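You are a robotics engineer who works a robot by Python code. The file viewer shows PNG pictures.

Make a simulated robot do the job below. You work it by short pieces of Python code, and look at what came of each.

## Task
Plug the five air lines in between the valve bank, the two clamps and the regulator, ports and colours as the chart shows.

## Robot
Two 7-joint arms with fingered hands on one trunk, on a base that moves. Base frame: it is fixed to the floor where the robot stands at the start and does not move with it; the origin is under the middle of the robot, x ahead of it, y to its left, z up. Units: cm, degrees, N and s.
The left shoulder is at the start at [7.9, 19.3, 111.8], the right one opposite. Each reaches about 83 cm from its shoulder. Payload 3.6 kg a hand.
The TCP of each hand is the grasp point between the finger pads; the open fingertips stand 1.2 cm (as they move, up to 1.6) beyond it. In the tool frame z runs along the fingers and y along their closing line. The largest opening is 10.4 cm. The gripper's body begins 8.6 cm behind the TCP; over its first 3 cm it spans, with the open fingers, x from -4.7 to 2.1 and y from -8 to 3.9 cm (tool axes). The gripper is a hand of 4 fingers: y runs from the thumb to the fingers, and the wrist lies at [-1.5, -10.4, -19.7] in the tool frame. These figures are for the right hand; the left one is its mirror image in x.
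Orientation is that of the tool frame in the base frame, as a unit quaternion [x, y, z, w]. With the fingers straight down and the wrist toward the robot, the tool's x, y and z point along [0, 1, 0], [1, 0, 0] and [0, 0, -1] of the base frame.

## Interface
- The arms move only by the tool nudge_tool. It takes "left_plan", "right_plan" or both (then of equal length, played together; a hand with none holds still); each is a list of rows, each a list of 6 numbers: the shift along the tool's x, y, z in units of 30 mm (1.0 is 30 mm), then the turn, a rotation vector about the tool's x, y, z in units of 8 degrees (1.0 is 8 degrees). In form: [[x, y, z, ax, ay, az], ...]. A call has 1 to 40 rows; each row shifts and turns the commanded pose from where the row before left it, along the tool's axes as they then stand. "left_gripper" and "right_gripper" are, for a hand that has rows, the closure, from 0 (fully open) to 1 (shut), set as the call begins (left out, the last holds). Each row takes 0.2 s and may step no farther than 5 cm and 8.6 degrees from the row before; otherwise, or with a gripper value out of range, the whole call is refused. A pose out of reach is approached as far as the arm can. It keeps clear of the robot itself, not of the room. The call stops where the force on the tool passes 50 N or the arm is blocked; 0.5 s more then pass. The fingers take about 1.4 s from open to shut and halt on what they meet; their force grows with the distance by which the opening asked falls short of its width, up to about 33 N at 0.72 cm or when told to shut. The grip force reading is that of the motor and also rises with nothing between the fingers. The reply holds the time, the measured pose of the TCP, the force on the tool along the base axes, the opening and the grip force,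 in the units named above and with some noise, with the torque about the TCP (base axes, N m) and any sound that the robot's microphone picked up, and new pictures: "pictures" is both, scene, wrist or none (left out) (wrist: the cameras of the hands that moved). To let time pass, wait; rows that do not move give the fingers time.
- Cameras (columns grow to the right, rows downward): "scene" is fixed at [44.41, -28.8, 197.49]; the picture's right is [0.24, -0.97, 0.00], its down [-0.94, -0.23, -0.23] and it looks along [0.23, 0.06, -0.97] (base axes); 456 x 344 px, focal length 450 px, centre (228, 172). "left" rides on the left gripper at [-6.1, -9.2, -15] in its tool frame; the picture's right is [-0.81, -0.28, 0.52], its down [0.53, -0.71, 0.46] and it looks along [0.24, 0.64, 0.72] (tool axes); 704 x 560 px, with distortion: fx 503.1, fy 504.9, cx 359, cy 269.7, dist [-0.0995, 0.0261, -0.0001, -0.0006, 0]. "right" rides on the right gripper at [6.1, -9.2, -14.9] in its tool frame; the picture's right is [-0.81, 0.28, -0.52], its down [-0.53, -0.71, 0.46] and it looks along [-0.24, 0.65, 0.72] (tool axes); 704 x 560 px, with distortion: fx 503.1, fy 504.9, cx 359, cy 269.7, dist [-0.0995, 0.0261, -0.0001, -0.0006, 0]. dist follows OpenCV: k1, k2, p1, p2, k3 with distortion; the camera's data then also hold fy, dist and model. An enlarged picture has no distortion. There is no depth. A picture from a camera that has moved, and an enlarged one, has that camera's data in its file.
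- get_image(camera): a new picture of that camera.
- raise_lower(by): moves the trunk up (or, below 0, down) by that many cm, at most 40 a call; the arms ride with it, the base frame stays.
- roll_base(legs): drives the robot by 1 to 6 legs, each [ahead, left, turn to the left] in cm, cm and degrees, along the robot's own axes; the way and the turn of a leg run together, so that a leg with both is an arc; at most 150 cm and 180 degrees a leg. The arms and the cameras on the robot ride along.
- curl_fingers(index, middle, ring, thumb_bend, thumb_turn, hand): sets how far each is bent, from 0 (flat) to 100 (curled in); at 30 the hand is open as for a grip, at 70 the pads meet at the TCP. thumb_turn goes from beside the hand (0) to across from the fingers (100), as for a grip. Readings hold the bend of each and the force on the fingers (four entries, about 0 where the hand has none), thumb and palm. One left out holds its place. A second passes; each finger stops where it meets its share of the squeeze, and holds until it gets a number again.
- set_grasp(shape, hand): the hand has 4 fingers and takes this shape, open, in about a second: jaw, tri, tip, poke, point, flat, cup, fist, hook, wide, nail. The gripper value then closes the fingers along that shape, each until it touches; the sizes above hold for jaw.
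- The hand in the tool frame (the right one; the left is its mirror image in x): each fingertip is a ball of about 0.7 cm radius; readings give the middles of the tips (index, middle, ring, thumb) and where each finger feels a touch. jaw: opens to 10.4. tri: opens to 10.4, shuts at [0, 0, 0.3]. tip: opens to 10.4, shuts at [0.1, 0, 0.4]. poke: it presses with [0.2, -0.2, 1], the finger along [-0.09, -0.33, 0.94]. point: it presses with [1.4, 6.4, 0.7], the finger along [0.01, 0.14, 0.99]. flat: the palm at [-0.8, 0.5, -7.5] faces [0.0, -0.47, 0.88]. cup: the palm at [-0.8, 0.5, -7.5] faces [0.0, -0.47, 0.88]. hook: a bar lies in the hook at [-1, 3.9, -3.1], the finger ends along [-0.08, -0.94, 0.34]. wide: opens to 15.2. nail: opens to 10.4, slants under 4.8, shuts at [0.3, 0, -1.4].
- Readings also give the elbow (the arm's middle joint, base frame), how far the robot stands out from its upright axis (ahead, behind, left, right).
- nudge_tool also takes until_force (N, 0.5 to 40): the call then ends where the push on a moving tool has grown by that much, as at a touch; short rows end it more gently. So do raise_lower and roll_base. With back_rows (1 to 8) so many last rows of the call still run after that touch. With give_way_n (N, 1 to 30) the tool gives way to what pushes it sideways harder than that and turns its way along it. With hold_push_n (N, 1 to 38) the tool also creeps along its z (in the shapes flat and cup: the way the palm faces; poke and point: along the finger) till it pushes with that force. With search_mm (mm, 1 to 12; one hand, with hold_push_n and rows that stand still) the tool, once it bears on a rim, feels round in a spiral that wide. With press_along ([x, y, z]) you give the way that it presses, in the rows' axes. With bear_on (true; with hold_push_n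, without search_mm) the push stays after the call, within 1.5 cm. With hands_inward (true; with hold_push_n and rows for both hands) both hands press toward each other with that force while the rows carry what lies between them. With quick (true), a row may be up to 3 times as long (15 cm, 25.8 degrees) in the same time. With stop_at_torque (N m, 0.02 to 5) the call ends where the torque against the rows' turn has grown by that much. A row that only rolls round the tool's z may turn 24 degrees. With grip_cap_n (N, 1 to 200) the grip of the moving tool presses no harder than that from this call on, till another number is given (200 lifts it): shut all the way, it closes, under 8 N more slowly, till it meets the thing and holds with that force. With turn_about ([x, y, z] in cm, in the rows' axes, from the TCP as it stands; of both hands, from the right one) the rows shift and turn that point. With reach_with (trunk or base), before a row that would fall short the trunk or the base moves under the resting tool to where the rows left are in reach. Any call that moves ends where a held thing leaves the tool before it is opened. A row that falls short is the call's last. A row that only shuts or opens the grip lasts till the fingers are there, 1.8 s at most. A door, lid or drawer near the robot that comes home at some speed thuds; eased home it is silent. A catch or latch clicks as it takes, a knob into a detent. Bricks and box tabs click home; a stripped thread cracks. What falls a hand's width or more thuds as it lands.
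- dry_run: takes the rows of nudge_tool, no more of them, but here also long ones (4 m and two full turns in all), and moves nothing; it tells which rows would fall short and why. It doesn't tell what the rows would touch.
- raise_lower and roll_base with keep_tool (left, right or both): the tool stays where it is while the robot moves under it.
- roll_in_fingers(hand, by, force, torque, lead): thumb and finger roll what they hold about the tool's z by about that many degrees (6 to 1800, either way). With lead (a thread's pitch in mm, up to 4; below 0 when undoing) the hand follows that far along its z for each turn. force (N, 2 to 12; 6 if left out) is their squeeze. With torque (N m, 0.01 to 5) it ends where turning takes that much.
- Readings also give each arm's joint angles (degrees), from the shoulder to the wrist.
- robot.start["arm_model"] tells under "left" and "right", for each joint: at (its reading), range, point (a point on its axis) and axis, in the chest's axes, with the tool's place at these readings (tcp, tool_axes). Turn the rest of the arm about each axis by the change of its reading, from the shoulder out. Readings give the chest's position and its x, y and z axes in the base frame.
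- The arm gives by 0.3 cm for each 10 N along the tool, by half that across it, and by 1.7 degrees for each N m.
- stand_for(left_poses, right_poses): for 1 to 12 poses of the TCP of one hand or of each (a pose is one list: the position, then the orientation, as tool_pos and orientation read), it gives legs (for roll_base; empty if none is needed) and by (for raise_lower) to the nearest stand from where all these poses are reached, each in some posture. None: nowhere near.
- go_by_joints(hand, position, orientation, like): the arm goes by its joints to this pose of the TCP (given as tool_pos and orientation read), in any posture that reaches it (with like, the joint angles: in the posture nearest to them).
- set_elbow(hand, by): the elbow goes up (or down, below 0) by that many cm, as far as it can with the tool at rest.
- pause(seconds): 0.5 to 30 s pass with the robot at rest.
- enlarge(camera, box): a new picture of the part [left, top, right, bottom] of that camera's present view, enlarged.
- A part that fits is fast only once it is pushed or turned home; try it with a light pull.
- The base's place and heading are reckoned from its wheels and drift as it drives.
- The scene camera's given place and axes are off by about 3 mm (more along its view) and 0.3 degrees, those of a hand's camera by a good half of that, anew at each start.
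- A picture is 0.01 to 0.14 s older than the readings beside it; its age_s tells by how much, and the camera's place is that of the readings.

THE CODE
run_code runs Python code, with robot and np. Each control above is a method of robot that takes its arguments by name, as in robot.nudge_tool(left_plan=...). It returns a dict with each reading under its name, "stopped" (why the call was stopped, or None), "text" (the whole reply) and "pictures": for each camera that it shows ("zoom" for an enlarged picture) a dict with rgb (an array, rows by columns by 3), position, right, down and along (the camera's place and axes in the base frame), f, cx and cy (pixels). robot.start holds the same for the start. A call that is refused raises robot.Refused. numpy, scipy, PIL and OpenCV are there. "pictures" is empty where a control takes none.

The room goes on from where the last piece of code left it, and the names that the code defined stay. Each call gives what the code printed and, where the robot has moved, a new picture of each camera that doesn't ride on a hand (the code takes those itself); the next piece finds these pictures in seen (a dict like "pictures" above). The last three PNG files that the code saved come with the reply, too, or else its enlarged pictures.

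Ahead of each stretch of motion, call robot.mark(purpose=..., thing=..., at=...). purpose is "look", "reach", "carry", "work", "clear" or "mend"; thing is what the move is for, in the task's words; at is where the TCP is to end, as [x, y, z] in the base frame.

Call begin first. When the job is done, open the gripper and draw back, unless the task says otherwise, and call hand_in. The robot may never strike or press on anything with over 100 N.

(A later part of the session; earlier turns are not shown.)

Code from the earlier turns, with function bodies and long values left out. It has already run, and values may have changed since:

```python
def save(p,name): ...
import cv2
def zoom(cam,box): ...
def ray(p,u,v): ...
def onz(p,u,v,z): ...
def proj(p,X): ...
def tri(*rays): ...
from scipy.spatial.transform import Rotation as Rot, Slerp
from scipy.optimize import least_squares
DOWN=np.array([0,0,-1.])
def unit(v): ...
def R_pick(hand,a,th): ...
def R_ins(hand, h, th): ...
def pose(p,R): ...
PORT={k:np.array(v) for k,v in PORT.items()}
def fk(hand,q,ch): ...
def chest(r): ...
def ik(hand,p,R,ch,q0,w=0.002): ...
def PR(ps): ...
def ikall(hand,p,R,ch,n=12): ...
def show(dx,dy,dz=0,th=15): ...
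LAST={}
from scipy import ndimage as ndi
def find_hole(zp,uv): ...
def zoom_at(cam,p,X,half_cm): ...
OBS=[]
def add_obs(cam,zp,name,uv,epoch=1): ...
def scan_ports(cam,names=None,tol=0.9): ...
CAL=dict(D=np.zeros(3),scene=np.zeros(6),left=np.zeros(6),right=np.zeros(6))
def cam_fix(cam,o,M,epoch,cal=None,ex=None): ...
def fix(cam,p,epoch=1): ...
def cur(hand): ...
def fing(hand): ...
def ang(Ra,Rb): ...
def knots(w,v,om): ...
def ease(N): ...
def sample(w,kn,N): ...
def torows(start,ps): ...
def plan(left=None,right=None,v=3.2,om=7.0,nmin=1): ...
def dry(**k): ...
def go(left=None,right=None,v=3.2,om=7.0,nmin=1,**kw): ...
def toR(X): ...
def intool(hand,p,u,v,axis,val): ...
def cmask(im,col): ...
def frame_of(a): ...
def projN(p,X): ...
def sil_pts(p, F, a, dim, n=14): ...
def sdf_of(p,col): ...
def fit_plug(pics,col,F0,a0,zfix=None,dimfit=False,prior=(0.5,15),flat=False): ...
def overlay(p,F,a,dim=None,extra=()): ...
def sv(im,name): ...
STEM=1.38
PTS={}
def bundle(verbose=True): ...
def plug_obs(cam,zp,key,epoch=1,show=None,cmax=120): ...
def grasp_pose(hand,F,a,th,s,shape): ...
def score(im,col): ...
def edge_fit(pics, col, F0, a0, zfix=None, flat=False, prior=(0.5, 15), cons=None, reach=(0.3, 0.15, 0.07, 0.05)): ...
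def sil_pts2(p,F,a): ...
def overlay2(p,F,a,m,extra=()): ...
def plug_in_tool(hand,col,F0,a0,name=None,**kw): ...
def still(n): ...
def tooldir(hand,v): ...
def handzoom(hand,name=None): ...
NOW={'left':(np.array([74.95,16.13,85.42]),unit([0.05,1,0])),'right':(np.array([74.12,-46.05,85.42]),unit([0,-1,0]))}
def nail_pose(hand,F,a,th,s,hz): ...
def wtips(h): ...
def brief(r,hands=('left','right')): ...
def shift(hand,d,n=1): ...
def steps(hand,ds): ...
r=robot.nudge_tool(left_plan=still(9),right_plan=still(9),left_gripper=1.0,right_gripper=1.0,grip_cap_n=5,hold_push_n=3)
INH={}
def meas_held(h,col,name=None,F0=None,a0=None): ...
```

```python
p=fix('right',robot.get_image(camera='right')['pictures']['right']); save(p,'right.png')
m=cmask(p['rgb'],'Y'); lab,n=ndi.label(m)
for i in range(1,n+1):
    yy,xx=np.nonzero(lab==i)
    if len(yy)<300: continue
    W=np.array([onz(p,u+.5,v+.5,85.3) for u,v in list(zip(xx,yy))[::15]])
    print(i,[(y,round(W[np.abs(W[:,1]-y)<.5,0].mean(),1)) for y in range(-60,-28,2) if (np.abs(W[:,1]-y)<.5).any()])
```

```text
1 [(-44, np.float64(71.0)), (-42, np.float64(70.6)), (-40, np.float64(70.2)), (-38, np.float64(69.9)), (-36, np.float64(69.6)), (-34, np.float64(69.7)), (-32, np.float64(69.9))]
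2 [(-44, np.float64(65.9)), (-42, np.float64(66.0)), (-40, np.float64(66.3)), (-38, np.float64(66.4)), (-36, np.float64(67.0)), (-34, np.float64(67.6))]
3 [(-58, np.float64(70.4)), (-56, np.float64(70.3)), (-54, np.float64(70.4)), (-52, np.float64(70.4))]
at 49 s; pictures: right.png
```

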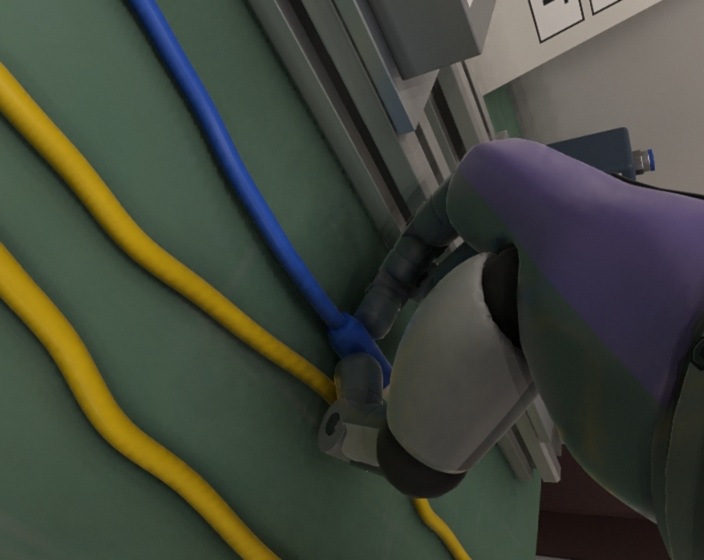

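```python
r=robot.nudge_tool(right_plan=steps('right',[(0.25,0.1,0),(0.25,0.1,0)])+still(6),right_gripper=1.0,grip_cap_n=2,hold_push_n=6); brief(r,('right',)); fing('right'); wtips('right')
meas_held('right','B','right.png')
```

```text
stopped: None t 50.9 []
  right [73.17, -45.38, 84.8] [0.685, 0.682, -0.182, 0.179] F [-4.0, -0.7, 8.0] [-3.11, -0.42, 7.23] T [0.03, 0.05, 0.04] open 0.86 grip 1.8 q [104.7, 33.7, -111.7, 103.9, 31.4, -85.7, 76.0] elb [53.47, -61.69, 115.02]
  right bend [74.0, 96.0, 98.0, 50.0, 100.0] tips [[0.29, 1.01, -1.44], [-0.9, -0.31, -5.25], [-2.48, -0.61, -6.05], [0.13, -1.25, -1.5]] ff [3.2, 0.0, 0.0, 0.1, 5.4, 0.1] {'right_touch': [[0.16, 0.44, -1.11], None, None, [0.05, -0.78, -1.25]]}
  right index [ 74.19 -44.42  85.91] thumb [ 71.93 -44.52  86.04] touch [array([ 73.62, -44.7 ,  85.68]), array([ 72.4 , -44.72,  85.86])]
right F [ 73.3  -45.81  85.63] a [ 0.12 -0.99 -0.08] cost 16.9 n 31 | tool F [-0.78  0.13 -0.51] a [-0.82  0.13  0.56] cam [  6.23  -9.07 -14.89]
   s 1.38 axis minus tip middle [0.14 0.07 0.19] theta 34.4 side 7.2
at 51 s; pictures: scene, right.png
```

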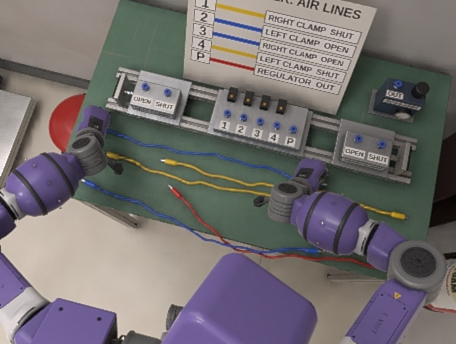

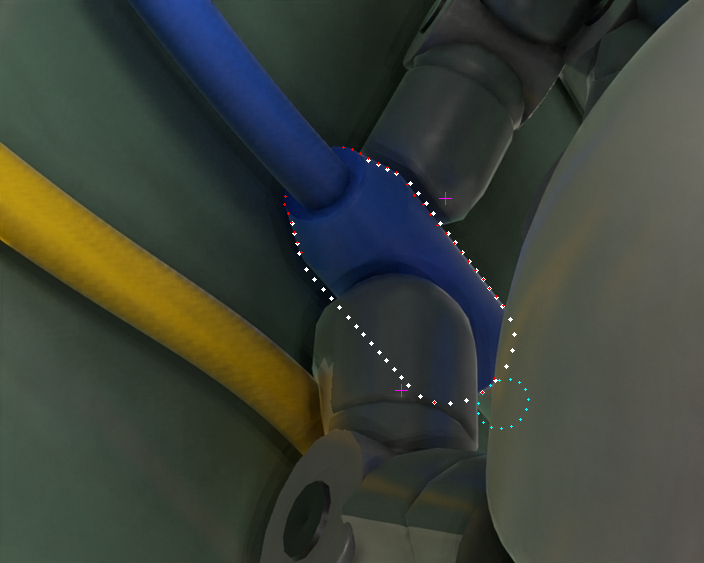

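```python
robot.mark(purpose='carry',thing='blue air line for port 3 and RIGHT CLAMP OPEN',at=[float(x) for x in PORT['RO']+[0,0,2]])
up=[(0,0,0)]*3+[(-.1,0,.8)]*4
r=robot.nudge_tool(left_plan=steps('left',up),right_plan=steps('right',up),left_gripper=1.0,right_gripper=1.0,grip_cap_n=8); brief(r); fing('left'); fing('right')
meas_held('left','B','left.png'); meas_held('right','B','right.png')
```

```text
stopped: None t 52.6 []
  left [73.74, 15.36, 87.98] [0.699, 0.666, 0.191, -0.175] F [0.5, -0.6, -0.7]  T [0.01, -0.04, 0.0] open 0.73 grip 3.5 q [80.4, 70.0, -76.3, 103.7, 25.5, -61.6, 40.8] elb [38.26, 20.72, 114.09]
  right [73.05, -45.5, 87.81] [0.685, 0.682, -0.184, 0.18] F [-1.3, 0.5, -0.2]  T [-0.02, -0.02, 0.01] open 0.65 grip 8.0 q [107.3, 35.4, -109.6, 107.8, 33.7, -88.8, 74.3] elb [53.37, -61.8, 116.79]
  left bend [74.0, 98.0, 100.0, 50.0, 100.0] tips [[-0.37, 0.96, -1.25], [0.88, -0.29, -5.55], [2.49, -0.56, -6.25], [-0.3, -1.3, -1.48]] ff [3.6, 0.0, 0.0, 0.1, 3.6, 0.0] {'left_touch': [[-0.46, 0.43, -1.2], None, None, [-0.36, -0.8, -1.29]]}
  right bend [74.0, 100.0, 100.0, 50.0, 100.0] tips [[0.32, 1.0, -1.3], [-0.76, -0.24, -5.78], [-2.49, -0.39, -6.51], [0.14, -1.42, -1.51]] ff [7.1, 0.0, 0.1, 0.0, 6.8, 0.0] {'right_touch': [[0.07, 0.56, -0.96], None, None, [0.02, -0.82, -0.86]]}
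left F [73.62 15.81 88.63] a [0.01 1.   0.05] cost 10.4 n 41 | tool F [ 0.71 -0.13 -0.34] a [ 0.89 -0.04  0.46] cam [ -6.06  -9.06 -14.87]
   s 1.39 axis minus tip middle [-0.2   0.09  0.39] theta 27.1 side -2.2
right F [ 73.05 -45.79  88.34] a [ 0.12 -0.99 -0.07] cost 15.8 n 32 | tool F [-0.51  0.   -0.31] a [-0.83  0.13  0.55] cam [  6.43  -9.29 -14.91]
   s 1.24 axis minus tip middle [0.28 0.05 0.41] theta 33.6 side 7.3
at 53 s; pictures: scene, left.png, right.png
```

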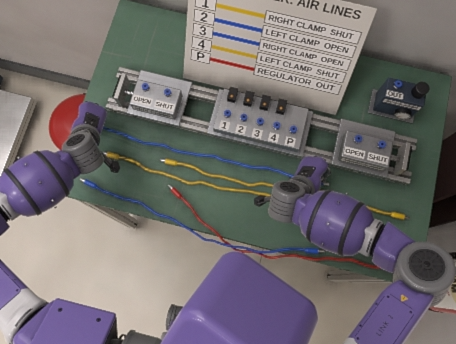

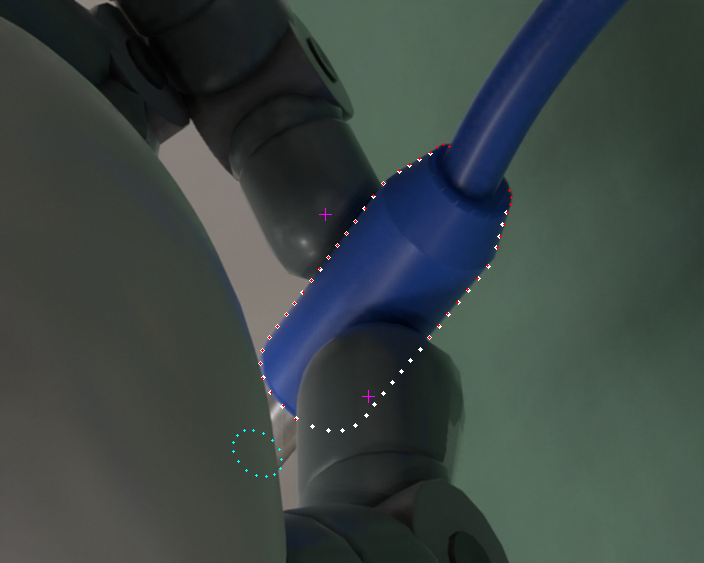

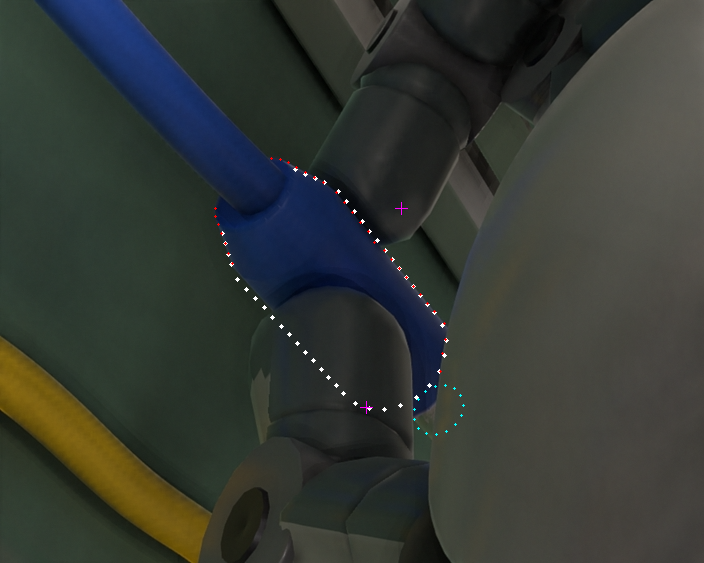

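```python
r=robot.nudge_tool(left_plan=still(10),right_plan=still(10),left_gripper=1.0,right_gripper=1.0,grip_cap_n=14); brief(r); fing('left'); fing('right')
meas_held('left','B','left.png'); meas_held('right','B','right.png')
```

```text
stopped: None t 54.6 []
  left [73.76, 15.38, 87.97] [0.698, 0.667, 0.192, -0.175] F [0.1, 0.5, 0.5] [0.05, -0.78, -0.09] T [0.02, -0.01, -0.03] open 0.72 grip 6.4 q [80.4, 70.0, -76.3, 103.6, 25.6, -61.6, 40.8] elb [38.26, 20.72, 114.09]
  right [73.09, -45.46, 87.81] [0.685, 0.682, -0.184, 0.18] F [0.0, 0.9, -0.1] [0.17, 0.39, -0.17] T [0.0, -0.01, 0.01] open 0.61 grip 14.1 q [107.3, 35.4, -109.6, 107.7, 33.7, -88.8, 74.2] elb [53.65, -62.32, 116.41]
  left bend [74.0, 100.0, 100.0, 50.0, 100.0] tips [[-0.32, 0.97, -1.3], [0.88, -0.38, -5.84], [2.42, -0.41, -6.52], [-0.26, -1.39, -1.53]] ff [5.9, 0.1, 0.0, 0.0, 5.9, 0.0] {'left_touch': [[-0.2, 0.53, -1.14], None, None, [-0.18, -0.72, -1.13]]}
  right bend [74.0, 100.0, 100.0, 50.0, 100.0] tips [[0.32, 1.0, -1.3], [-0.76, -0.24, -5.78], [-2.49, -0.39, -6.51], [0.14, -1.42, -1.51]] ff [11.9, 0.0, 0.0, 0.0, 11.7, 0.0] {'right_touch': [[0.0, 0.38, -0.83], None, None, [0.04, -0.83, -0.82]]}
left F [73.62 15.85 88.64] a [0.   1.   0.06] cost 9.8 n 40 | tool F [ 0.74 -0.16 -0.35] a [ 0.9  -0.04  0.44] cam [ -6.01  -9.06 -14.88]
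   s 1.39 axis minus tip middle [-0.22  0.11  0.45] theta 26.4 side -2.5
right F [ 73.08 -45.85  88.28] a [ 0.09 -0.99 -0.05] cost 20.0 n 35 | tool F [-0.57 -0.01 -0.21] a [-0.84  0.09  0.53] cam [  6.42  -9.3  -14.9 ]
   s 1.33 axis minus tip middle [0.31 0.08 0.48] theta 32.5 side 5.4
at 55 s; pictures: scene, left.png, right.png
```

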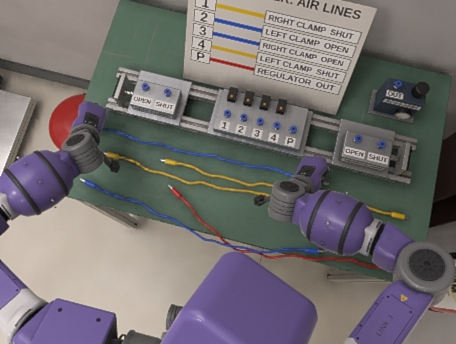

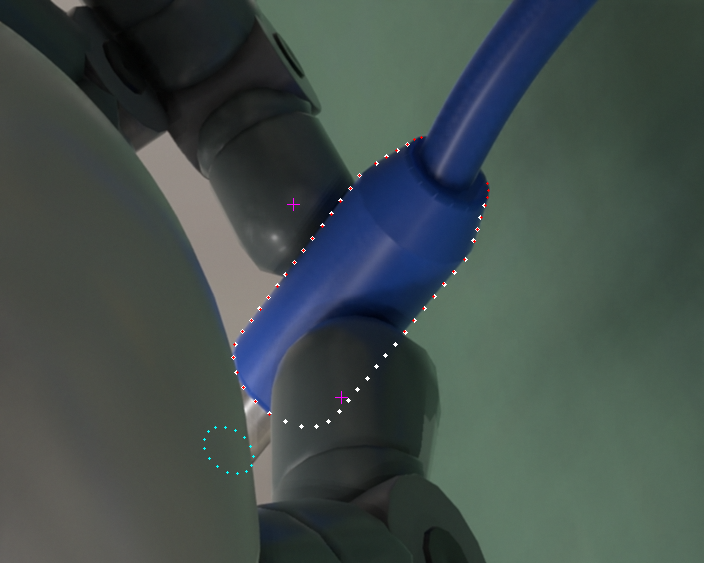

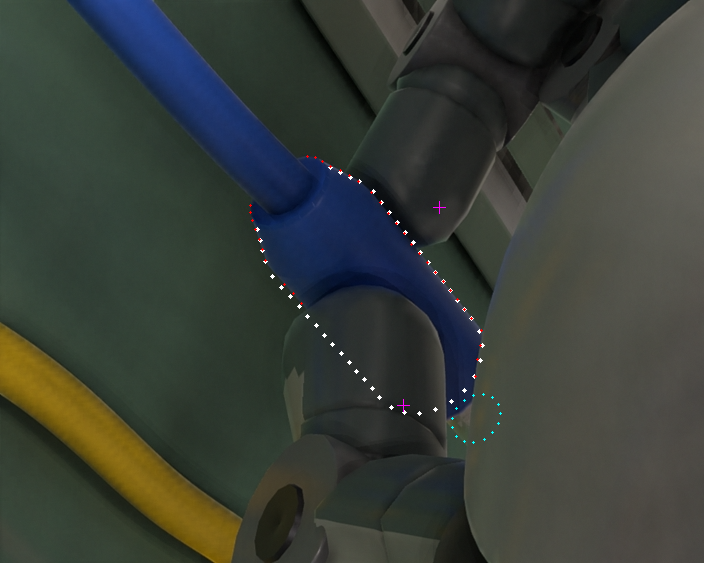

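```python
def rot_between(u,v):
    c=np.cross(u,v); s=np.linalg.norm(c)
    return np.eye(3) if s<1e-9 else Rot.from_rotvec(c/s*np.arctan2(s,u@v)).as_matrix()
def ins_pose(hand,tipW,h):
    Ft,at=INH[hand]; th=np.degrees(np.arctan2(at[2],abs(at[0])))
    R=R_ins(hand,h,th); R=rot_between(R@at,DOWN)@R
    return np.array(tipW,float)-R@(Ft+at*STEM),R
def mixR(A,B,t): return Slerp([0,1],Rot.from_matrix([A,B]))(t).as_matrix()
eL=ins_pose('left',PORT['3']+[-6,0,7],20); eR=ins_pose('right',PORT['RO']+[-7,0,6],45)
PLc,RLc=cur('left'); PRc,RRc=cur('right')
wl=[(PLc+[-1,-4,7],mixR(RLc,eL[1],.1)),(np.array([74,-8,103.]),mixR(RLc,eL[1],.55)),eL]
wr=[(PRc+[-0.5,-1,6],mixR(RRc,eR[1],.1)),(np.array([74,-50,100.]),mixR(RRc,eR[1],.55)),eR]
print(eL[0],eR[0]); dry(left=wl,right=wr,v=3,om=6)
```

```text
[ 78.34 -27.59 101.45] [ 77.88 -51.32 101.53]
23 rows: every row is in reach
left fingertips at the last pose, as now bent (base frame): [[77.6, -26.3, 102.2], [72.9, -26.0, 103.1], [71.6, -25.6, 102.0], [76.6, -28.5, 102.2]]
right fingertips at the last pose, as now bent (base frame): [[77.9, -52.8, 102.4], [74.1, -55.1, 104.0], [72.8, -56.0, 103.0], [76.1, -51.2, 102.6]]
at 55 s; pictures: scene
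```

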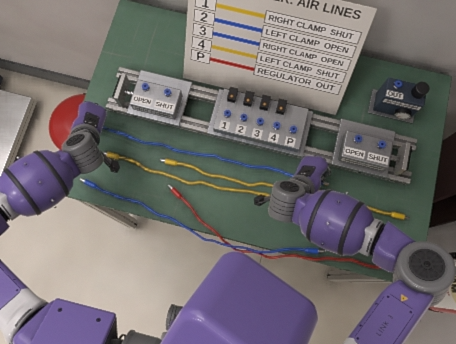

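```python
r=go(left=wl,right=wr,v=3,om=6,pictures='both'); fing('left'); fing('right')
save(r['pictures']['left'],'left.png'); save(r['pictures']['right'],'right.png')
save(zoom('scene',[190,80,400,240]),'a.png')
```

```text
stopped: stopped in row 23 (right hand): the held thing left the tool; the commanded pose is now the measured one t 59.6 ['heard: thud']
  left [78.03, -26.23, 101.77] [0.179, 0.84, -0.067, 0.507] F [-0.4, 0.3, -0.1]  T [0.01, 0.01, 0.01] open 0.66 grip 6.5 q [72.6, 14.0, -68.2, 109.8, -21.6, -106.9, 143.1] elb [50.49, -2.89, 101.08]
  right [77.61, -51.11, 101.67] [0.823, 0.33, 0.41, -0.214] F [-0.2, -0.5, -0.6]  T [0.03, 0.0, -0.03] open 0.0 grip 9.2 q [94.5, 74.3, -84.0, 120.5, 23.7, -44.0, 140.5] elb [37.5, -75.34, 117.43]
   left err [-0.31  1.36  0.32] 3.04 rows 23
   right err [-0.27  0.21  0.14] 2.98 rows 23
clock: 59.6
left_tool_pos: [78.03, -26.23, 101.77]
left_orientation: [0.179, 0.84, -0.067, 0.507]
left_contact_force: [-0.4, 0.3, -0.1]
left_torque: [0.01, 0.01, 0.01]
left_opening: 0.66
left_finger_force: 6.5
left_shape: nail
left_bend: [74.0, 100.0, 100.0, 50.0, 100.0]
left_finger forces: [6.3, 0.0, 0.0, 0.0, 6.3, 0.1]
left_fingertips: [[-0.43, 1.0, -1.3], [0.85, -0.17, -5.93], [2.42, -0.41, -6.52], [-0.23, -1.33, -1.55]]
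left_touch: [[-0.18, 0.43, -1.02], -, -, [-0.36, -0.75, -1.04]]
left_joint angles: [72.6, 14.0, -68.2, 109.8, -21.6, -106.9, 143.1]
left_elbow: [50.49, -2.89, 101.08]
right_tool_pos: [77.61, -51.11, 101.67]
right_orientation: [0.823, 0.33, 0.41, -0.214]
right_contact_force: [-0.2, -0.5, -0.6]
right_torque: [0.03, 0.0, -0.03]
right_opening: 0.0
right_finger_force: 9.2
right_shape: nail
right_bend: [76.0, 93.0, 95.0, 51.0, 100.0]
right_finger forces: [0.0, 0.0, 0.0, 0.0, 0.0, 0.1]
right_fingertips: [[0.41, 0.49, -1.32], [-0.82, -0.42, -4.73], [-2.52, -0.86, -5.51], [0.22, -0.62, -1.42]]
right_joint angles: [94.5, 74.3, -84.0, 120.5, 23.7, -44.0, 140.5]
right_elbow: [37.5, -75.34, 117.43]
left joints allow a turn about the tool's z of: [360.0, -70.0]
right joints allow a turn about the tool's z of: [150.0, -40.0]
trunk travel left (down, up): [-43.9, 9.7]
robot x, y, heading: [20.84, -26.6, -0.3]
stands out: [59.5, 26.0, 30.5, 55.2]
chest position: [25.01, -26.7, 121.62]
chest axes: [[0.9097, -0.0041, -0.4152], [0.0043, 1.0, -0.0006], [0.4152, -0.0013, 0.9097]]
heard: thud
stopped in row 23 (right hand): the held thing left the tool; the commanded pose is now the measured one
  left bend [74.0, 100.0, 100.0, 50.0, 100.0] tips [[-0.43, 1.0, -1.3], [0.85, -0.17, -5.93], [2.42, -0.41, -6.52], [-0.23, -1.33, -1.55]] ff [6.3, 0.0, 0.0, 0.0, 6.3, 0.1] {'left_touch': [[-0.18, 0.43, -1.02], None, None, [-0.36, -0.75, -1.04]]}
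  right bend [76.0, 93.0, 95.0, 51.0, 100.0] tips [[0.41, 0.49, -1.32], [-0.82, -0.42, -4.73], [-2.52, -0.86, -5.51], [0.22, -0.62, -1.42]] ff [0.0, 0.0, 0.0, 0.0, 0.0, 0.1] {}
at 60 s; pictures: scene, left.png, right.png, a.png
```

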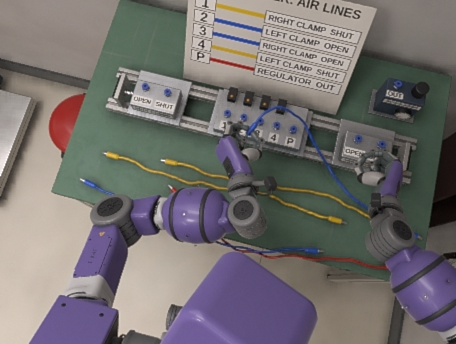

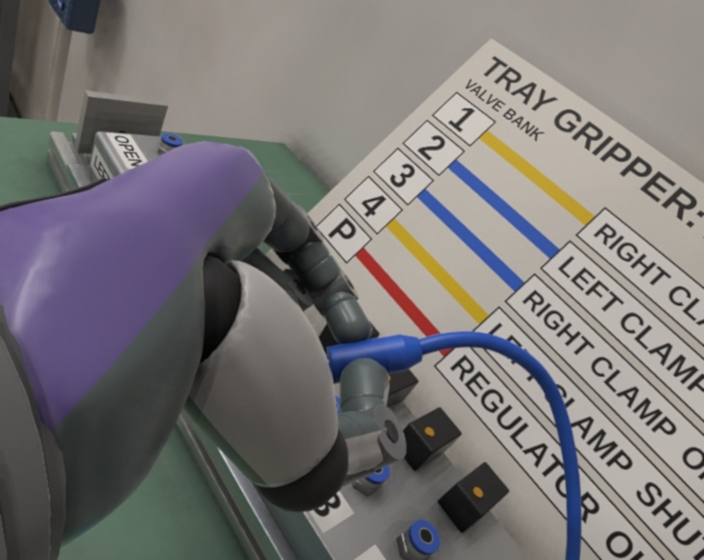

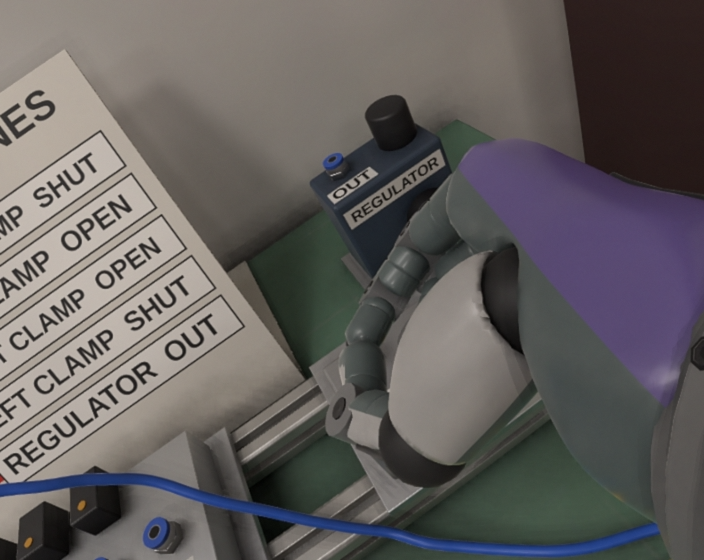

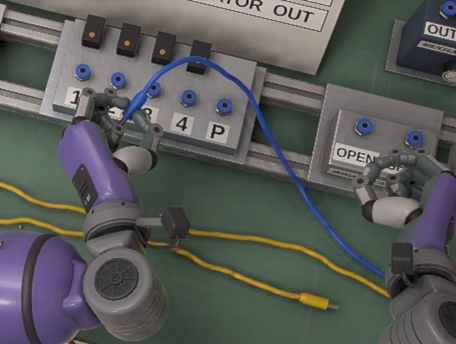

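```python
P,R=cur('left')
for th in(10,0,-10):
    at=unit([np.cos(np.radians(th)),0,np.sin(np.radians(th))]); G=np.array([-0.5,-0.1,-1.0])
    meas_held('left','B','left.png' if th==0 else None,P+R@(G+at*1.4),R@at)
zs=zoom('scene',[205,105,281,162]); save(zs,'a.png')
save(zoom('scene',[320,130,420,240]),'b.png')
```

```text
left F [ 77.4  -25.36 101.44] a [-0.13  0.55 -0.83] cost 27.3 n 36 | tool F [ 0.76  0.55 -0.62] a [0.91 0.4  0.13] cam [ -6.12  -9.01 -15.15]
   s 1.38 axis minus tip middle [-0.16  0.16  0.63] theta 8.1 side 23.8
left F [ 77.41 -25.36 101.44] a [-0.12  0.55 -0.83] cost 29.5 n 36 | tool F [ 0.75  0.55 -0.62] a [0.9  0.41 0.13] cam [ -6.12  -9.01 -15.15]
   s 1.38 axis minus tip middle [-0.16  0.16  0.63] theta 8.2 side 23.9
left F [ 76.63 -25.41 101.69] a [-0.74  0.43 -0.51] cost 35.4 n 41 | tool F [ 0.85  0.24 -1.37] a [ 0.86  0.09 -0.5 ] cam [ -6.12  -9.01 -15.15]
   s 1.03 axis minus tip middle [0.29 0.31 0.57] theta -30.0 side 5.2
at 60 s; pictures: left.png, a.png, b.png
```

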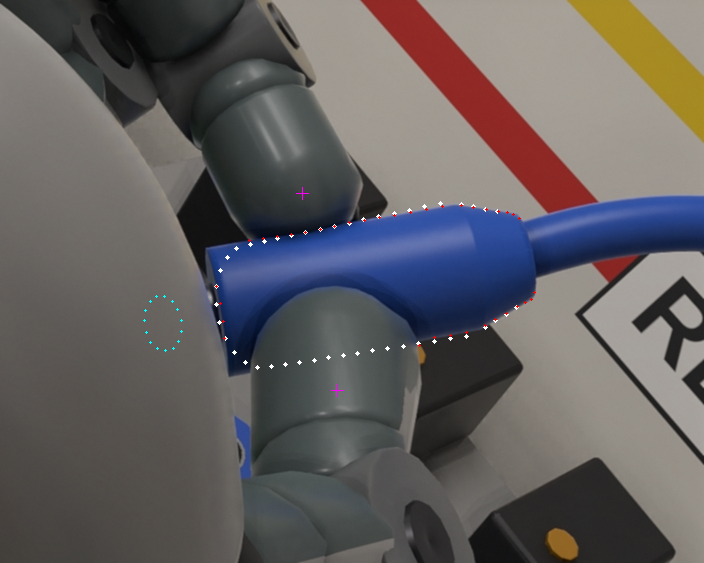

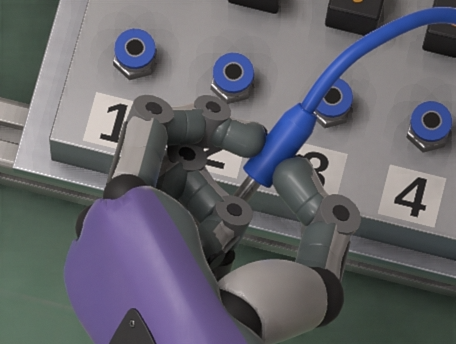

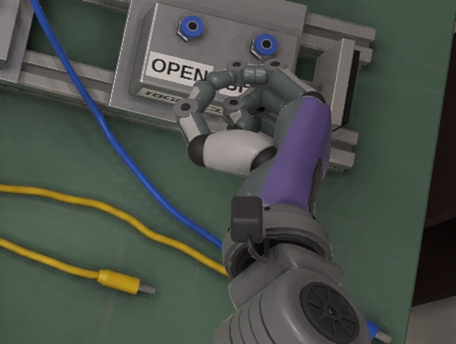

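```python
def pic(cam): return fix(cam,robot.get_image(camera=cam)['pictures'][cam])
pL,pR=pic('left'),pic('right'); pS=fix('scene',zoom('scene',[210,85,380,213]))
P,R=cur('left'); zl=fix('left',zoom_at('left',pL,P+R@np.array([-.5,0,-1]),3.5)); zs=fix('scene',zoom('scene',[205,105,281,162]))
at=unit([np.cos(np.radians(-18)),0.12,np.sin(np.radians(-18))]); G=np.array([-0.3,0,-1.0])
F,a,m,c=edge_fit([zl,zs],'B',P+R@(G+at*1.3),R@at,reach=(0.5,0.3,0.15,0.07,0.05)); print(F,a,c,R.T@(F-P),R.T@a)
sv(overlay2(zl,F,a,m[0]),'a.png'); sv(overlay2(zs,F,a,m[1]),'b.png')
def projA(p,X): return np.array([proj(p,x) for x in X])
def trace_hose(pics,col,start,dirn,n=20,step=1.5):
    dts=[]
    for p in pics:
        m=cmask(p['rgb'],col); dts.append(ndi.gaussian_filter(ndi.distance_transform_edt(~m)-ndi.distance_transform_edt(m),1.0))
    pts=[np.array(start)]; d=unit(dirn)
    for i in range(n):
        e1,e2=frame_of(d); g=np.linspace(-.5,.5,21); A,B=np.meshgrid(g,g); Dv=d+A.reshape(-1,1)*e1+B.reshape(-1,1)*e2; Dv/=np.linalg.norm(Dv,axis=1)[:,None]
        X=pts[-1]+step*Dv; cost=0.15*(A.ravel()**2+B.ravel()**2)
        for p,dt in zip(pics,dts):
            uv=projA(p,X); dep=(X-p['position'])@p['along']; Hh,W=dt.shape
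            if not((uv[:,0]>1)&(uv[:,0]<W-1)&(uv[:,1]>1)&(uv[:,1]<Hh-1)&(dep>3)).all(): continue
            e=ndi.map_coordinates(dt,[uv[:,1]-.5,uv[:,0]-.5],order=1)*dep/p['f']+0.3
            cost=cost+np.minimum(np.maximum(e,0),0.8)**2
        j=cost.argmin(); pts.append(X[j]); d=Dv[j]
    return np.array(pts)
HP=trace_hose([pL,pR,pS],'B',F-a*3.24,-a,n=30); print(HP)
ims=[]
for p in(pL,pR,pS):
    im=p['rgb'].copy()
    for u,v in projA(p,HP): cv2.circle(im,(int(u),int(v)),2,(255,255,0),-1)
    ims.append(cv2.resize(im,(528,420)))
sv(np.hstack(ims),'c.png')
```

```text
[ 76.48 -25.5  101.86] [-0.74  0.44 -0.51] 24.5 [ 0.74  0.12 -1.54] [ 0.86  0.1  -0.5 ]
[[ 78.88 -26.91 103.52]
 [ 80.02 -27.47 104.32]
 [ 81.2  -28.34 104.65]
 [ 82.32 -29.3  104.4 ]
 [ 83.31 -30.27 103.82]
 [ 84.06 -31.32 103.06]
 [ 84.42 -32.38 102.05]
 [ 84.49 -33.5  101.06]
 [ 84.48 -34.62 100.06]
 [ 84.47 -35.68  99.01]
 [ 84.48 -36.7   97.9 ]
 [ 84.41 -37.59  96.7 ]
 [ 84.36 -38.36  95.41]
 [ 84.16 -38.93  94.04]
 [ 83.96 -39.42  92.64]
 [ 83.69 -39.98  91.27]
 [ 83.42 -40.61  89.94]
 [ 83.22 -41.31  88.63]
 [ 82.88 -42.07  87.37]
 [ 82.32 -42.9   86.26]
 [ 81.69 -43.89  85.32]
 [ 81.   -44.84  84.39]
 [ 80.3  -45.93  83.64]
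 [ 79.46 -46.99  82.98]
 [ 78.42 -47.99  82.57]
 [ 77.45 -49.05  82.15]
 [ 76.64 -50.27  81.8 ]
 [ 75.69 -51.4   81.52]
 [ 74.87 -52.62  81.26]
 [ 74.04 -53.84  80.99]
 [ 73.28 -55.11  80.73]]
at 60 s; pictures: a.png, b.png, c.png
```

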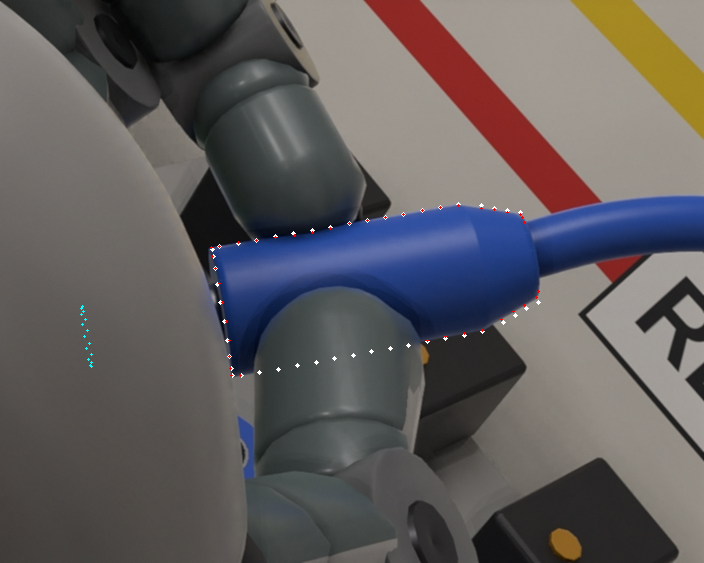

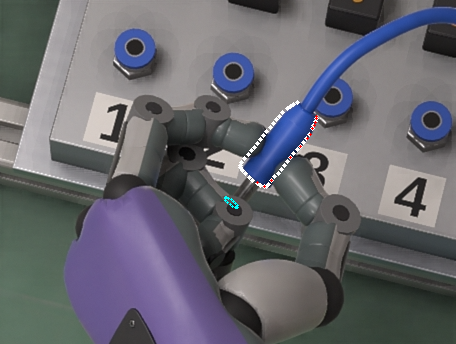

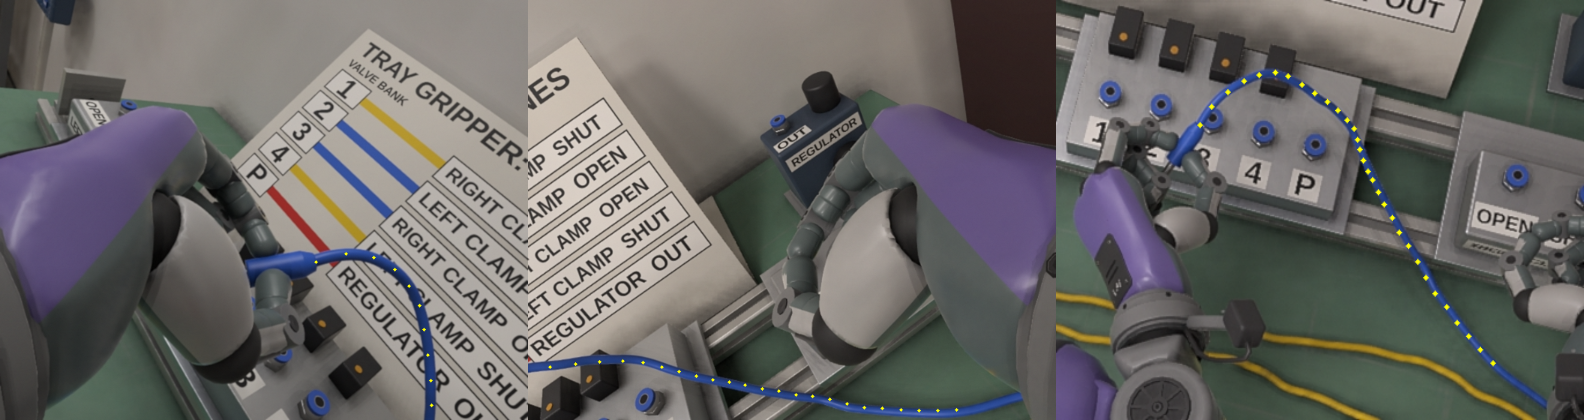

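```python
robot.mark(purpose='mend',thing='blue air line: lay it down to grip both plugs with three fingers',at=[72.5,2,85.2])
r=robot.set_grasp(shape='tri',hand='right'); brief(r,('right',))
PLc,RLc=cur('left'); PRc,RRc=cur('right')
R1=R_pick('left',[0,1,0],6); R2=R_pick('right',[0,-1,0],6)
wl=[(np.array([71,-21,102.]),mixR(RLc,R1,.3)),(np.array([71,-8,95.]),mixR(RLc,R1,.8)),(np.array([72.3,2,86.0]),R1)]
wr=[(np.array([74,-54,101.]),mixR(RRc,R2,.5)),(np.array([72.5,-58,96.]),R2)]
dry(left=wl,right=wr,v=2.5,om=6)
```

```text
stopped: None t 60.5 []
  right [77.59, -51.21, 101.48] [0.823, 0.33, 0.41, -0.214] F [0.4, 0.9, -0.6]  T [-0.03, 0.03, -0.03] open 9.03 grip 0.1 q [94.5, 74.4, -84.0, 120.5, 23.7, -44.0, 140.5] elb [37.38, -75.39, 117.31]
21 rows: every row is in reach
left fingertips at the last pose, as now bent (base frame): [[73.1, 1.5, 87.3], [71.9, 2.3, 92.0], [71.7, 3.8, 92.7], [70.8, 1.5, 87.5]]
right fingertips at the last pose, as now bent (base frame): [[78.1, -57.3, 95.5], [77.7, -59.0, 95.7], [71.7, -59.9, 101.8], [66.9, -58.0, 95.8]]
at 61 s; pictures: scene
```

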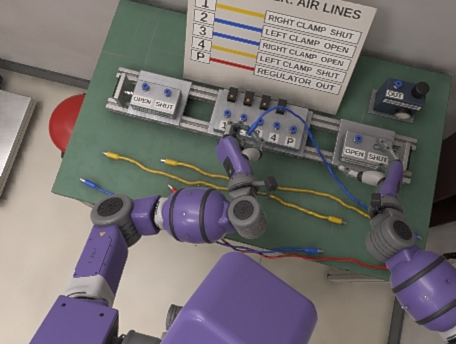

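```python
r=go(left=wl,right=wr,v=2.5,om=6,right_gripper=0.74,pictures='both'); fing('left'); fing('right')
save(r['pictures']['left'],'left.png'); save(r['pictures']['right'],'right.png')
save(zoom('scene',[110,100,420,250]),'a.png')
```

```text
stopped: None t 65.9 []
  left [71.88, 1.97, 85.99] [0.704, 0.709, 0.033, -0.038] F [0.2, -0.5, -0.2]  T [-0.02, 0.03, -0.01] open 0.65 grip 6.9 q [72.0, 64.3, -66.1, 110.9, 35.4, -61.9, 53.6] elb [39.54, 19.1, 110.9]
  right [72.42, -58.0, 95.81] [0.708, 0.705, -0.033, 0.038] F [0.1, 1.3, 0.0]  T [0.02, 0.01, -0.02] open 2.87 grip 0.1 q [110.2, 71.8, -94.7, 114.8, 52.0, -60.8, 52.3] elb [39.19, -74.72, 119.62]
   left err [-0.42 -0.03 -0.01] 0.62 rows 21
   right err [-0.08  0.   -0.19] 0.53 rows 21
  left bend [75.0, 100.0, 100.0, 50.0, 100.0] tips [[-0.32, 0.85, -1.38], [0.85, -0.17, -5.93], [2.42, -0.41, -6.52], [-0.47, -1.3, -1.5]] ff [5.6, 0.0, 0.0, 0.1, 6.1, 0.0] {'left_touch': [[-0.12, 0.46, -0.94], None, None, [-0.23, -0.75, -0.99]]}
  right bend [60.0, 60.0, 95.0, 59.0, 100.0] tips [[0.87, 1.99, 0.46], [-0.92, 2.04, 0.28], [-2.5, -0.62, -5.51], [-0.06, -2.1, 0.25]] ff [0.0, 0.0, 0.1, 0.0, 0.0, 0.0] {}
at 66 s; pictures: scene, left.png, right.png, a.png
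```

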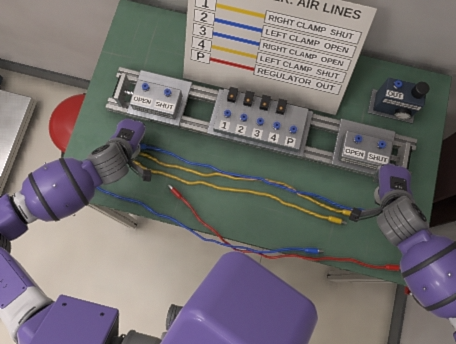

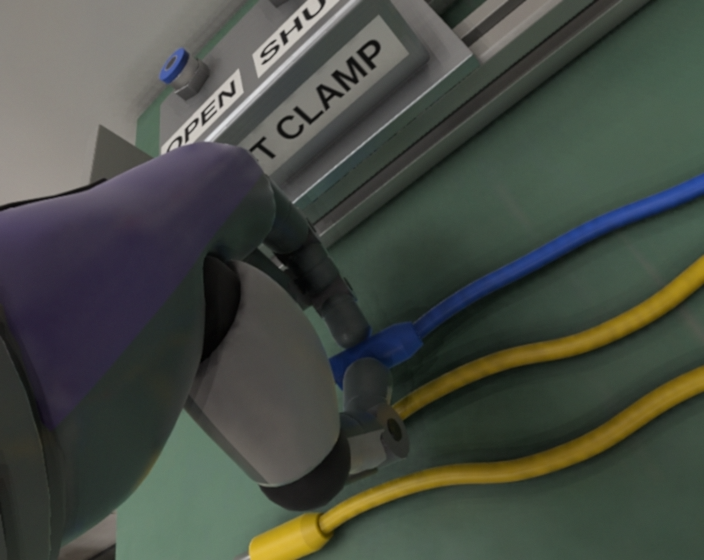

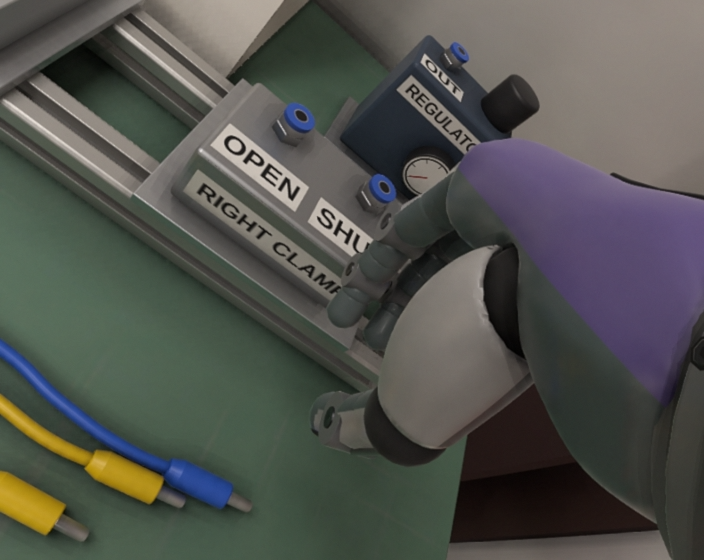

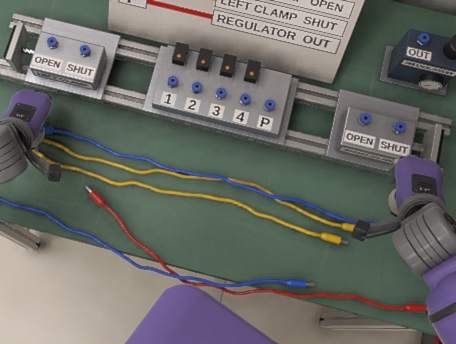

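```python
scan_ports('right',['RO','RS','REG']); scan_ports('left',['LO','LS'])
r=robot.nudge_tool(left_plan=steps('left',[(0.6,0,-.1),(0.6,0,-.4),(0.3,0,-.4),(0,0,-.2)]),until_force=4); brief(r,('left',)); fing('left'); wtips('left')
r=robot.nudge_tool(left_plan=still(2),left_gripper=0.80); brief(r,('left',)); fing('left')
PLc,RLc=cur('left')
r=go(left=[(PLc+[0,0,2.5],RLc),(PLc+[-1.2,0,6.5],RLc)],v=1.8,pictures='wrist')
save(r['pictures']['left'],'left.png')
```

```text
right {'RO': array([0.17, 0.11]), 'RS': array([0.11, 0.06]), 'REG': array([0.08, 0.15])}
left {'LO': array([ 0.01, -0.18])}
stopped: None t 67.4 []
  left [73.51, 2.02, 84.98] [0.703, 0.709, 0.034, -0.038] F [-0.2, 0.4, 0.3]  T [-0.02, 0.02, 0.01] open 0.65 grip 6.8 q [72.1, 61.6, -66.1, 106.4, 35.2, -60.5, 52.0] elb [40.2, 18.56, 110.0]
  left bend [75.0, 100.0, 100.0, 50.0, 100.0] tips [[-0.32, 0.85, -1.38], [0.85, -0.17, -5.93], [2.42, -0.41, -6.52], [-0.28, -1.36, -1.53]] ff [6.0, 0.0, 0.0, 0.0, 6.7, 0.1] {'left_touch': [[-0.12, 0.4, -0.91], None, None, [-0.21, -0.78, -1.0]]}
  left index [74.37  1.57 86.32] thumb [72.16  1.57 86.48] touch [array([73.92,  1.81, 85.87]), array([72.74,  1.7 , 85.96])]
stopped: None t 69.0 []
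  left [73.49, 1.97, 84.94] [0.703, 0.709, 0.034, -0.038] F [-2.6, 0.7, -0.9] [-0.75, 0.36, 0.16] T [0.01, -0.05, -0.01] open 2.07 grip 0.0 q [71.9, 61.7, -66.2, 106.6, 35.0, -60.5, 52.2] elb [40.21, 18.44, 109.79]
  left bend [72.0, 94.0, 96.0, 50.0, 100.0] tips [[-0.33, 1.74, -1.34], [0.94, -0.37, -4.82], [2.55, -0.69, -5.71], [-0.15, -1.89, -1.44]] ff [2.9, 0.1, 0.0, 0.0, 0.0, 0.0] {'left_touch': [[-0.29, 5.58, -3.8], None, None, None]}
stopped: None t 70.8 []
  left [72.37, 2.05, 91.31] [0.703, 0.709, 0.034, -0.038] F [0.1, -0.9, 0.0]  T [-0.01, 0.0, -0.05] open 2.15 grip 0.1 q [76.4, 66.1, -62.2, 114.3, 42.1, -67.9, 50.0] elb [39.88, 19.56, 112.7]
   left err [ 0.08  0.08 -0.13] 0.0 rows 7
at 71 s; pictures: scene, left.png
```

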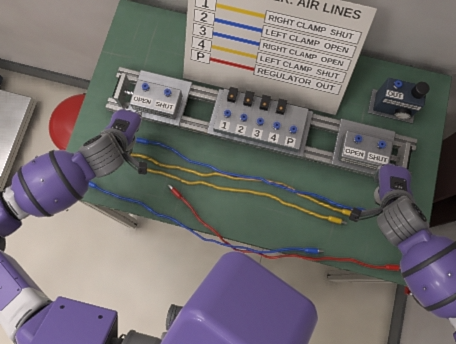

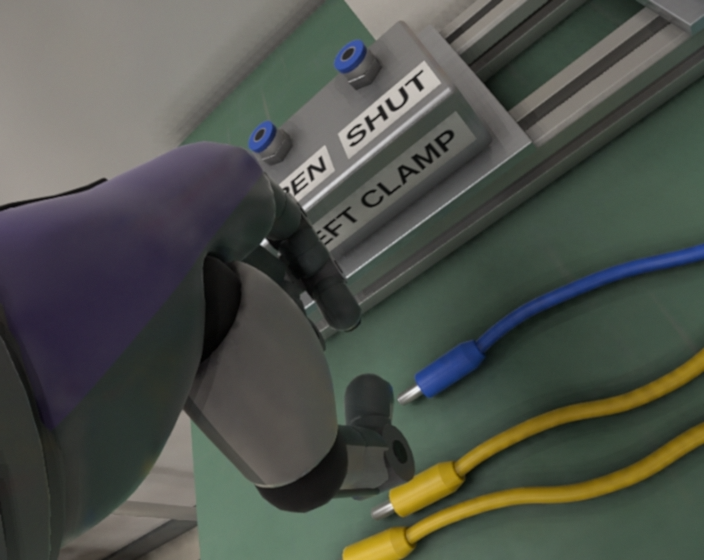

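```python
scan_ports('left',['LO','LS'])
r=robot.set_grasp(shape='tri',hand='left'); brief(r,('left',)); fing('left')
import inspect
src=inspect.getsource(bundle) if False else None
def bundle(verbose=True):
    names=list(PORT)+list(PTS); allp={**PORT,**PTS}; views=sorted({(o['cam'],o['epoch'],o['t'] if o['epoch'] else 0) for o in OBS if o['cam']!='scene'})
    def unpack(v):
        return dict(D=v[:3],scene=v[3:9],left=v[9:15],right=v[15:21]),dict(zip(names,v[21:21+3*len(names)].reshape(-1,3))),dict(zip(views,v[21+3*len(names):].reshape(-1,6)))
    def f(v):
        cal,P,ex=unpack(v); res=[]; cache={}
        for o in OBS:
            vk=(o['cam'],o['epoch'],o['t'] if o['epoch'] else 0)
            if vk not in cache: cache[vk]=cam_fix(o['cam'],o['o'],o['M'],o['epoch'],cal,ex.get(vk))
            oo,M=cache[vk]; d=M.T@(P[o['name']]-oo); res+=list((d[:2]/d[2]-o['xy'])*d[2]/(0.02 if o['name'] in PORT else 0.04))
        res+=list(cal['D']/[1,1,1])+list(cal['scene']/[.3,.3,.5,.3,.3,.3])+list(cal['left']/[.17,.17,.25,.17,.17,.17])+list(cal['right']/[.17,.17,.25,.17,.17,.17])
        for k in views: res+=list(ex[k]/[.05,.05,.05,.06,.06,.06])
        zs=np.array([P[k][2] for k in '1234P']); res+=list((zs-zs.mean())/.01)
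        zs=np.array([P[k][2] for k in('LO','LS','RO','RS')]); res+=list((zs-zs.mean())/.02)
        zs=np.array([P[k][2] for k in PTS]); res+=list((zs-zs.mean())/.02)+[(zs.mean()-85.63)/0.08]
        return np.array(res)
    v0=np.r_[CAL['D'],CAL['scene'],CAL['left'],CAL['right'],np.concatenate([allp[k] for k in names]),np.zeros(6*len(views))]
    s=least_squares(f,v0); cal,P,ex=unpack(s.x); CAL.update(cal)
    for k,v in P.items(): (PORT if k in PORT else PTS)[k]=v.copy()
    sd=np.sqrt(np.diag(np.linalg.inv(s.jac.T@s.jac))); _,Ps,_=unpack(sd)
    print('rms',np.sqrt(np.mean(s.fun[:2*len(OBS)]**2)).round(2),'max',np.abs(s.fun[:2*len(OBS)]).max().round(1),'cost',round(2*s.cost,1),'n',len(OBS),cal)
    if verbose:
        for k in list(PORT)+['B1r']: print(' ',k,P[k],Ps[k])
bundle(); ZP=PTS['B1r'][2]
def find_plug(hand,col,uvF,uvB,name=None):
    p=pic(hand); F=onz(p,*uvF,ZP); a=unit(F-onz(p,*uvB,ZP))
    F,a=plug_in_tool(hand,col,F,a,name,zfix=ZP,flat=True,reach=(0.5,0.3,0.15,0.07,0.05)); print('   yaw',round(np.degrees(np.arctan2(a[1],a[0])),1)); return F,a
NOW['left']=find_plug('left','B',(422,387),(481,347),'a.png')
p=pic('right'); save(p,'right.png')
NOW['right']=find_plug('right','B',(226,497),(168,470),'b.png')
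print('Y2r',onz(p,155,490,ZP),onz(p,88,460,ZP),'Y1r',onz(p,55,520,ZP))
```

```text
left {'LO': array([-0.02,  0.01]), 'LS': array([0.02, 0.  ])}
stopped: None t 71.7 []
  left [72.41, 2.04, 91.3] [0.703, 0.71, 0.033, -0.038] F [0.4, -0.3, -1.1]  T [-0.01, 0.0, 0.01] open 9.07 grip 0.0 q [76.4, 66.0, -62.2, 114.2, 42.2, -67.9, 50.0] elb [39.62, 19.58, 112.76]
  left bend [33.0, 35.0, 95.0, 37.0, 98.0] tips [[-0.78, 5.63, 0.42], [0.95, 5.2, 0.33], [2.55, -0.69, -5.71], [-0.09, -5.88, 0.27]] ff [0.0, 0.0, 0.0, 0.0, 0.0, 0.0] {}
rms 0.24 max 0.9 cost 26.1 n 67 {'D': array([ 0.2 , -0.31,  0.02]), 'scene': array([ 0.02,  0.03, -0.55,  0.05, -0.15,  0.01]), 'left': array([-0.06, -0.09,  0.02, -0.17, -0.07, -0.06]), 'right': array([-0.04, -0.03, -0.29,  0.13, -0.08, -0.07])}
  1 [ 83.78 -19.11  92.71] [0.15 0.1  0.08]
  2 [ 83.71 -23.31  92.71] [0.15 0.09 0.08]
  3 [ 83.65 -27.52  92.71] [0.15 0.09 0.08]
  4 [ 83.58 -31.71  92.71] [0.15 0.09 0.08]
  P [ 83.52 -35.91  92.71] [0.15 0.09 0.08]
  LO [85.32  2.42 93.92] [0.15 0.11 0.07]
  LS [85.23 -3.4  93.91] [0.15 0.1  0.07]
  RO [ 84.48 -51.64  93.91] [0.15 0.09 0.07]
  RS [ 84.38 -57.43  93.92] [0.16 0.09 0.07]
  REG [ 99.67 -58.15  96.3 ] [0.17 0.1  0.08]
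  B1r [ 73.61 -46.04  85.56] [0.15 0.09 0.07]
left F [73.43  2.8  85.56] a [-0.03  1.    0.  ] cost 14.7 n 51 | tool F [0.17 1.07 5.78] a [ 0.99 -0.02  0.1 ] cam [ -5.96  -9.18 -14.96]
   yaw 91.7
right F [ 69.14 -59.05  85.56] a [ 0.01 -1.    0.  ] cost 21.7 n 46 | tool F [-0.03 -3.36 10.29] a [-0.99  0.02  0.1 ] cam [  6.12  -9.22 -15.  ]
   yaw -89.2
Y2r [ 67.89 -55.98  85.56] [ 67.72 -52.78  85.56] Y1r [ 65.18 -52.91  85.56]
at 72 s; pictures: scene, a.png, right.png, b.png
```

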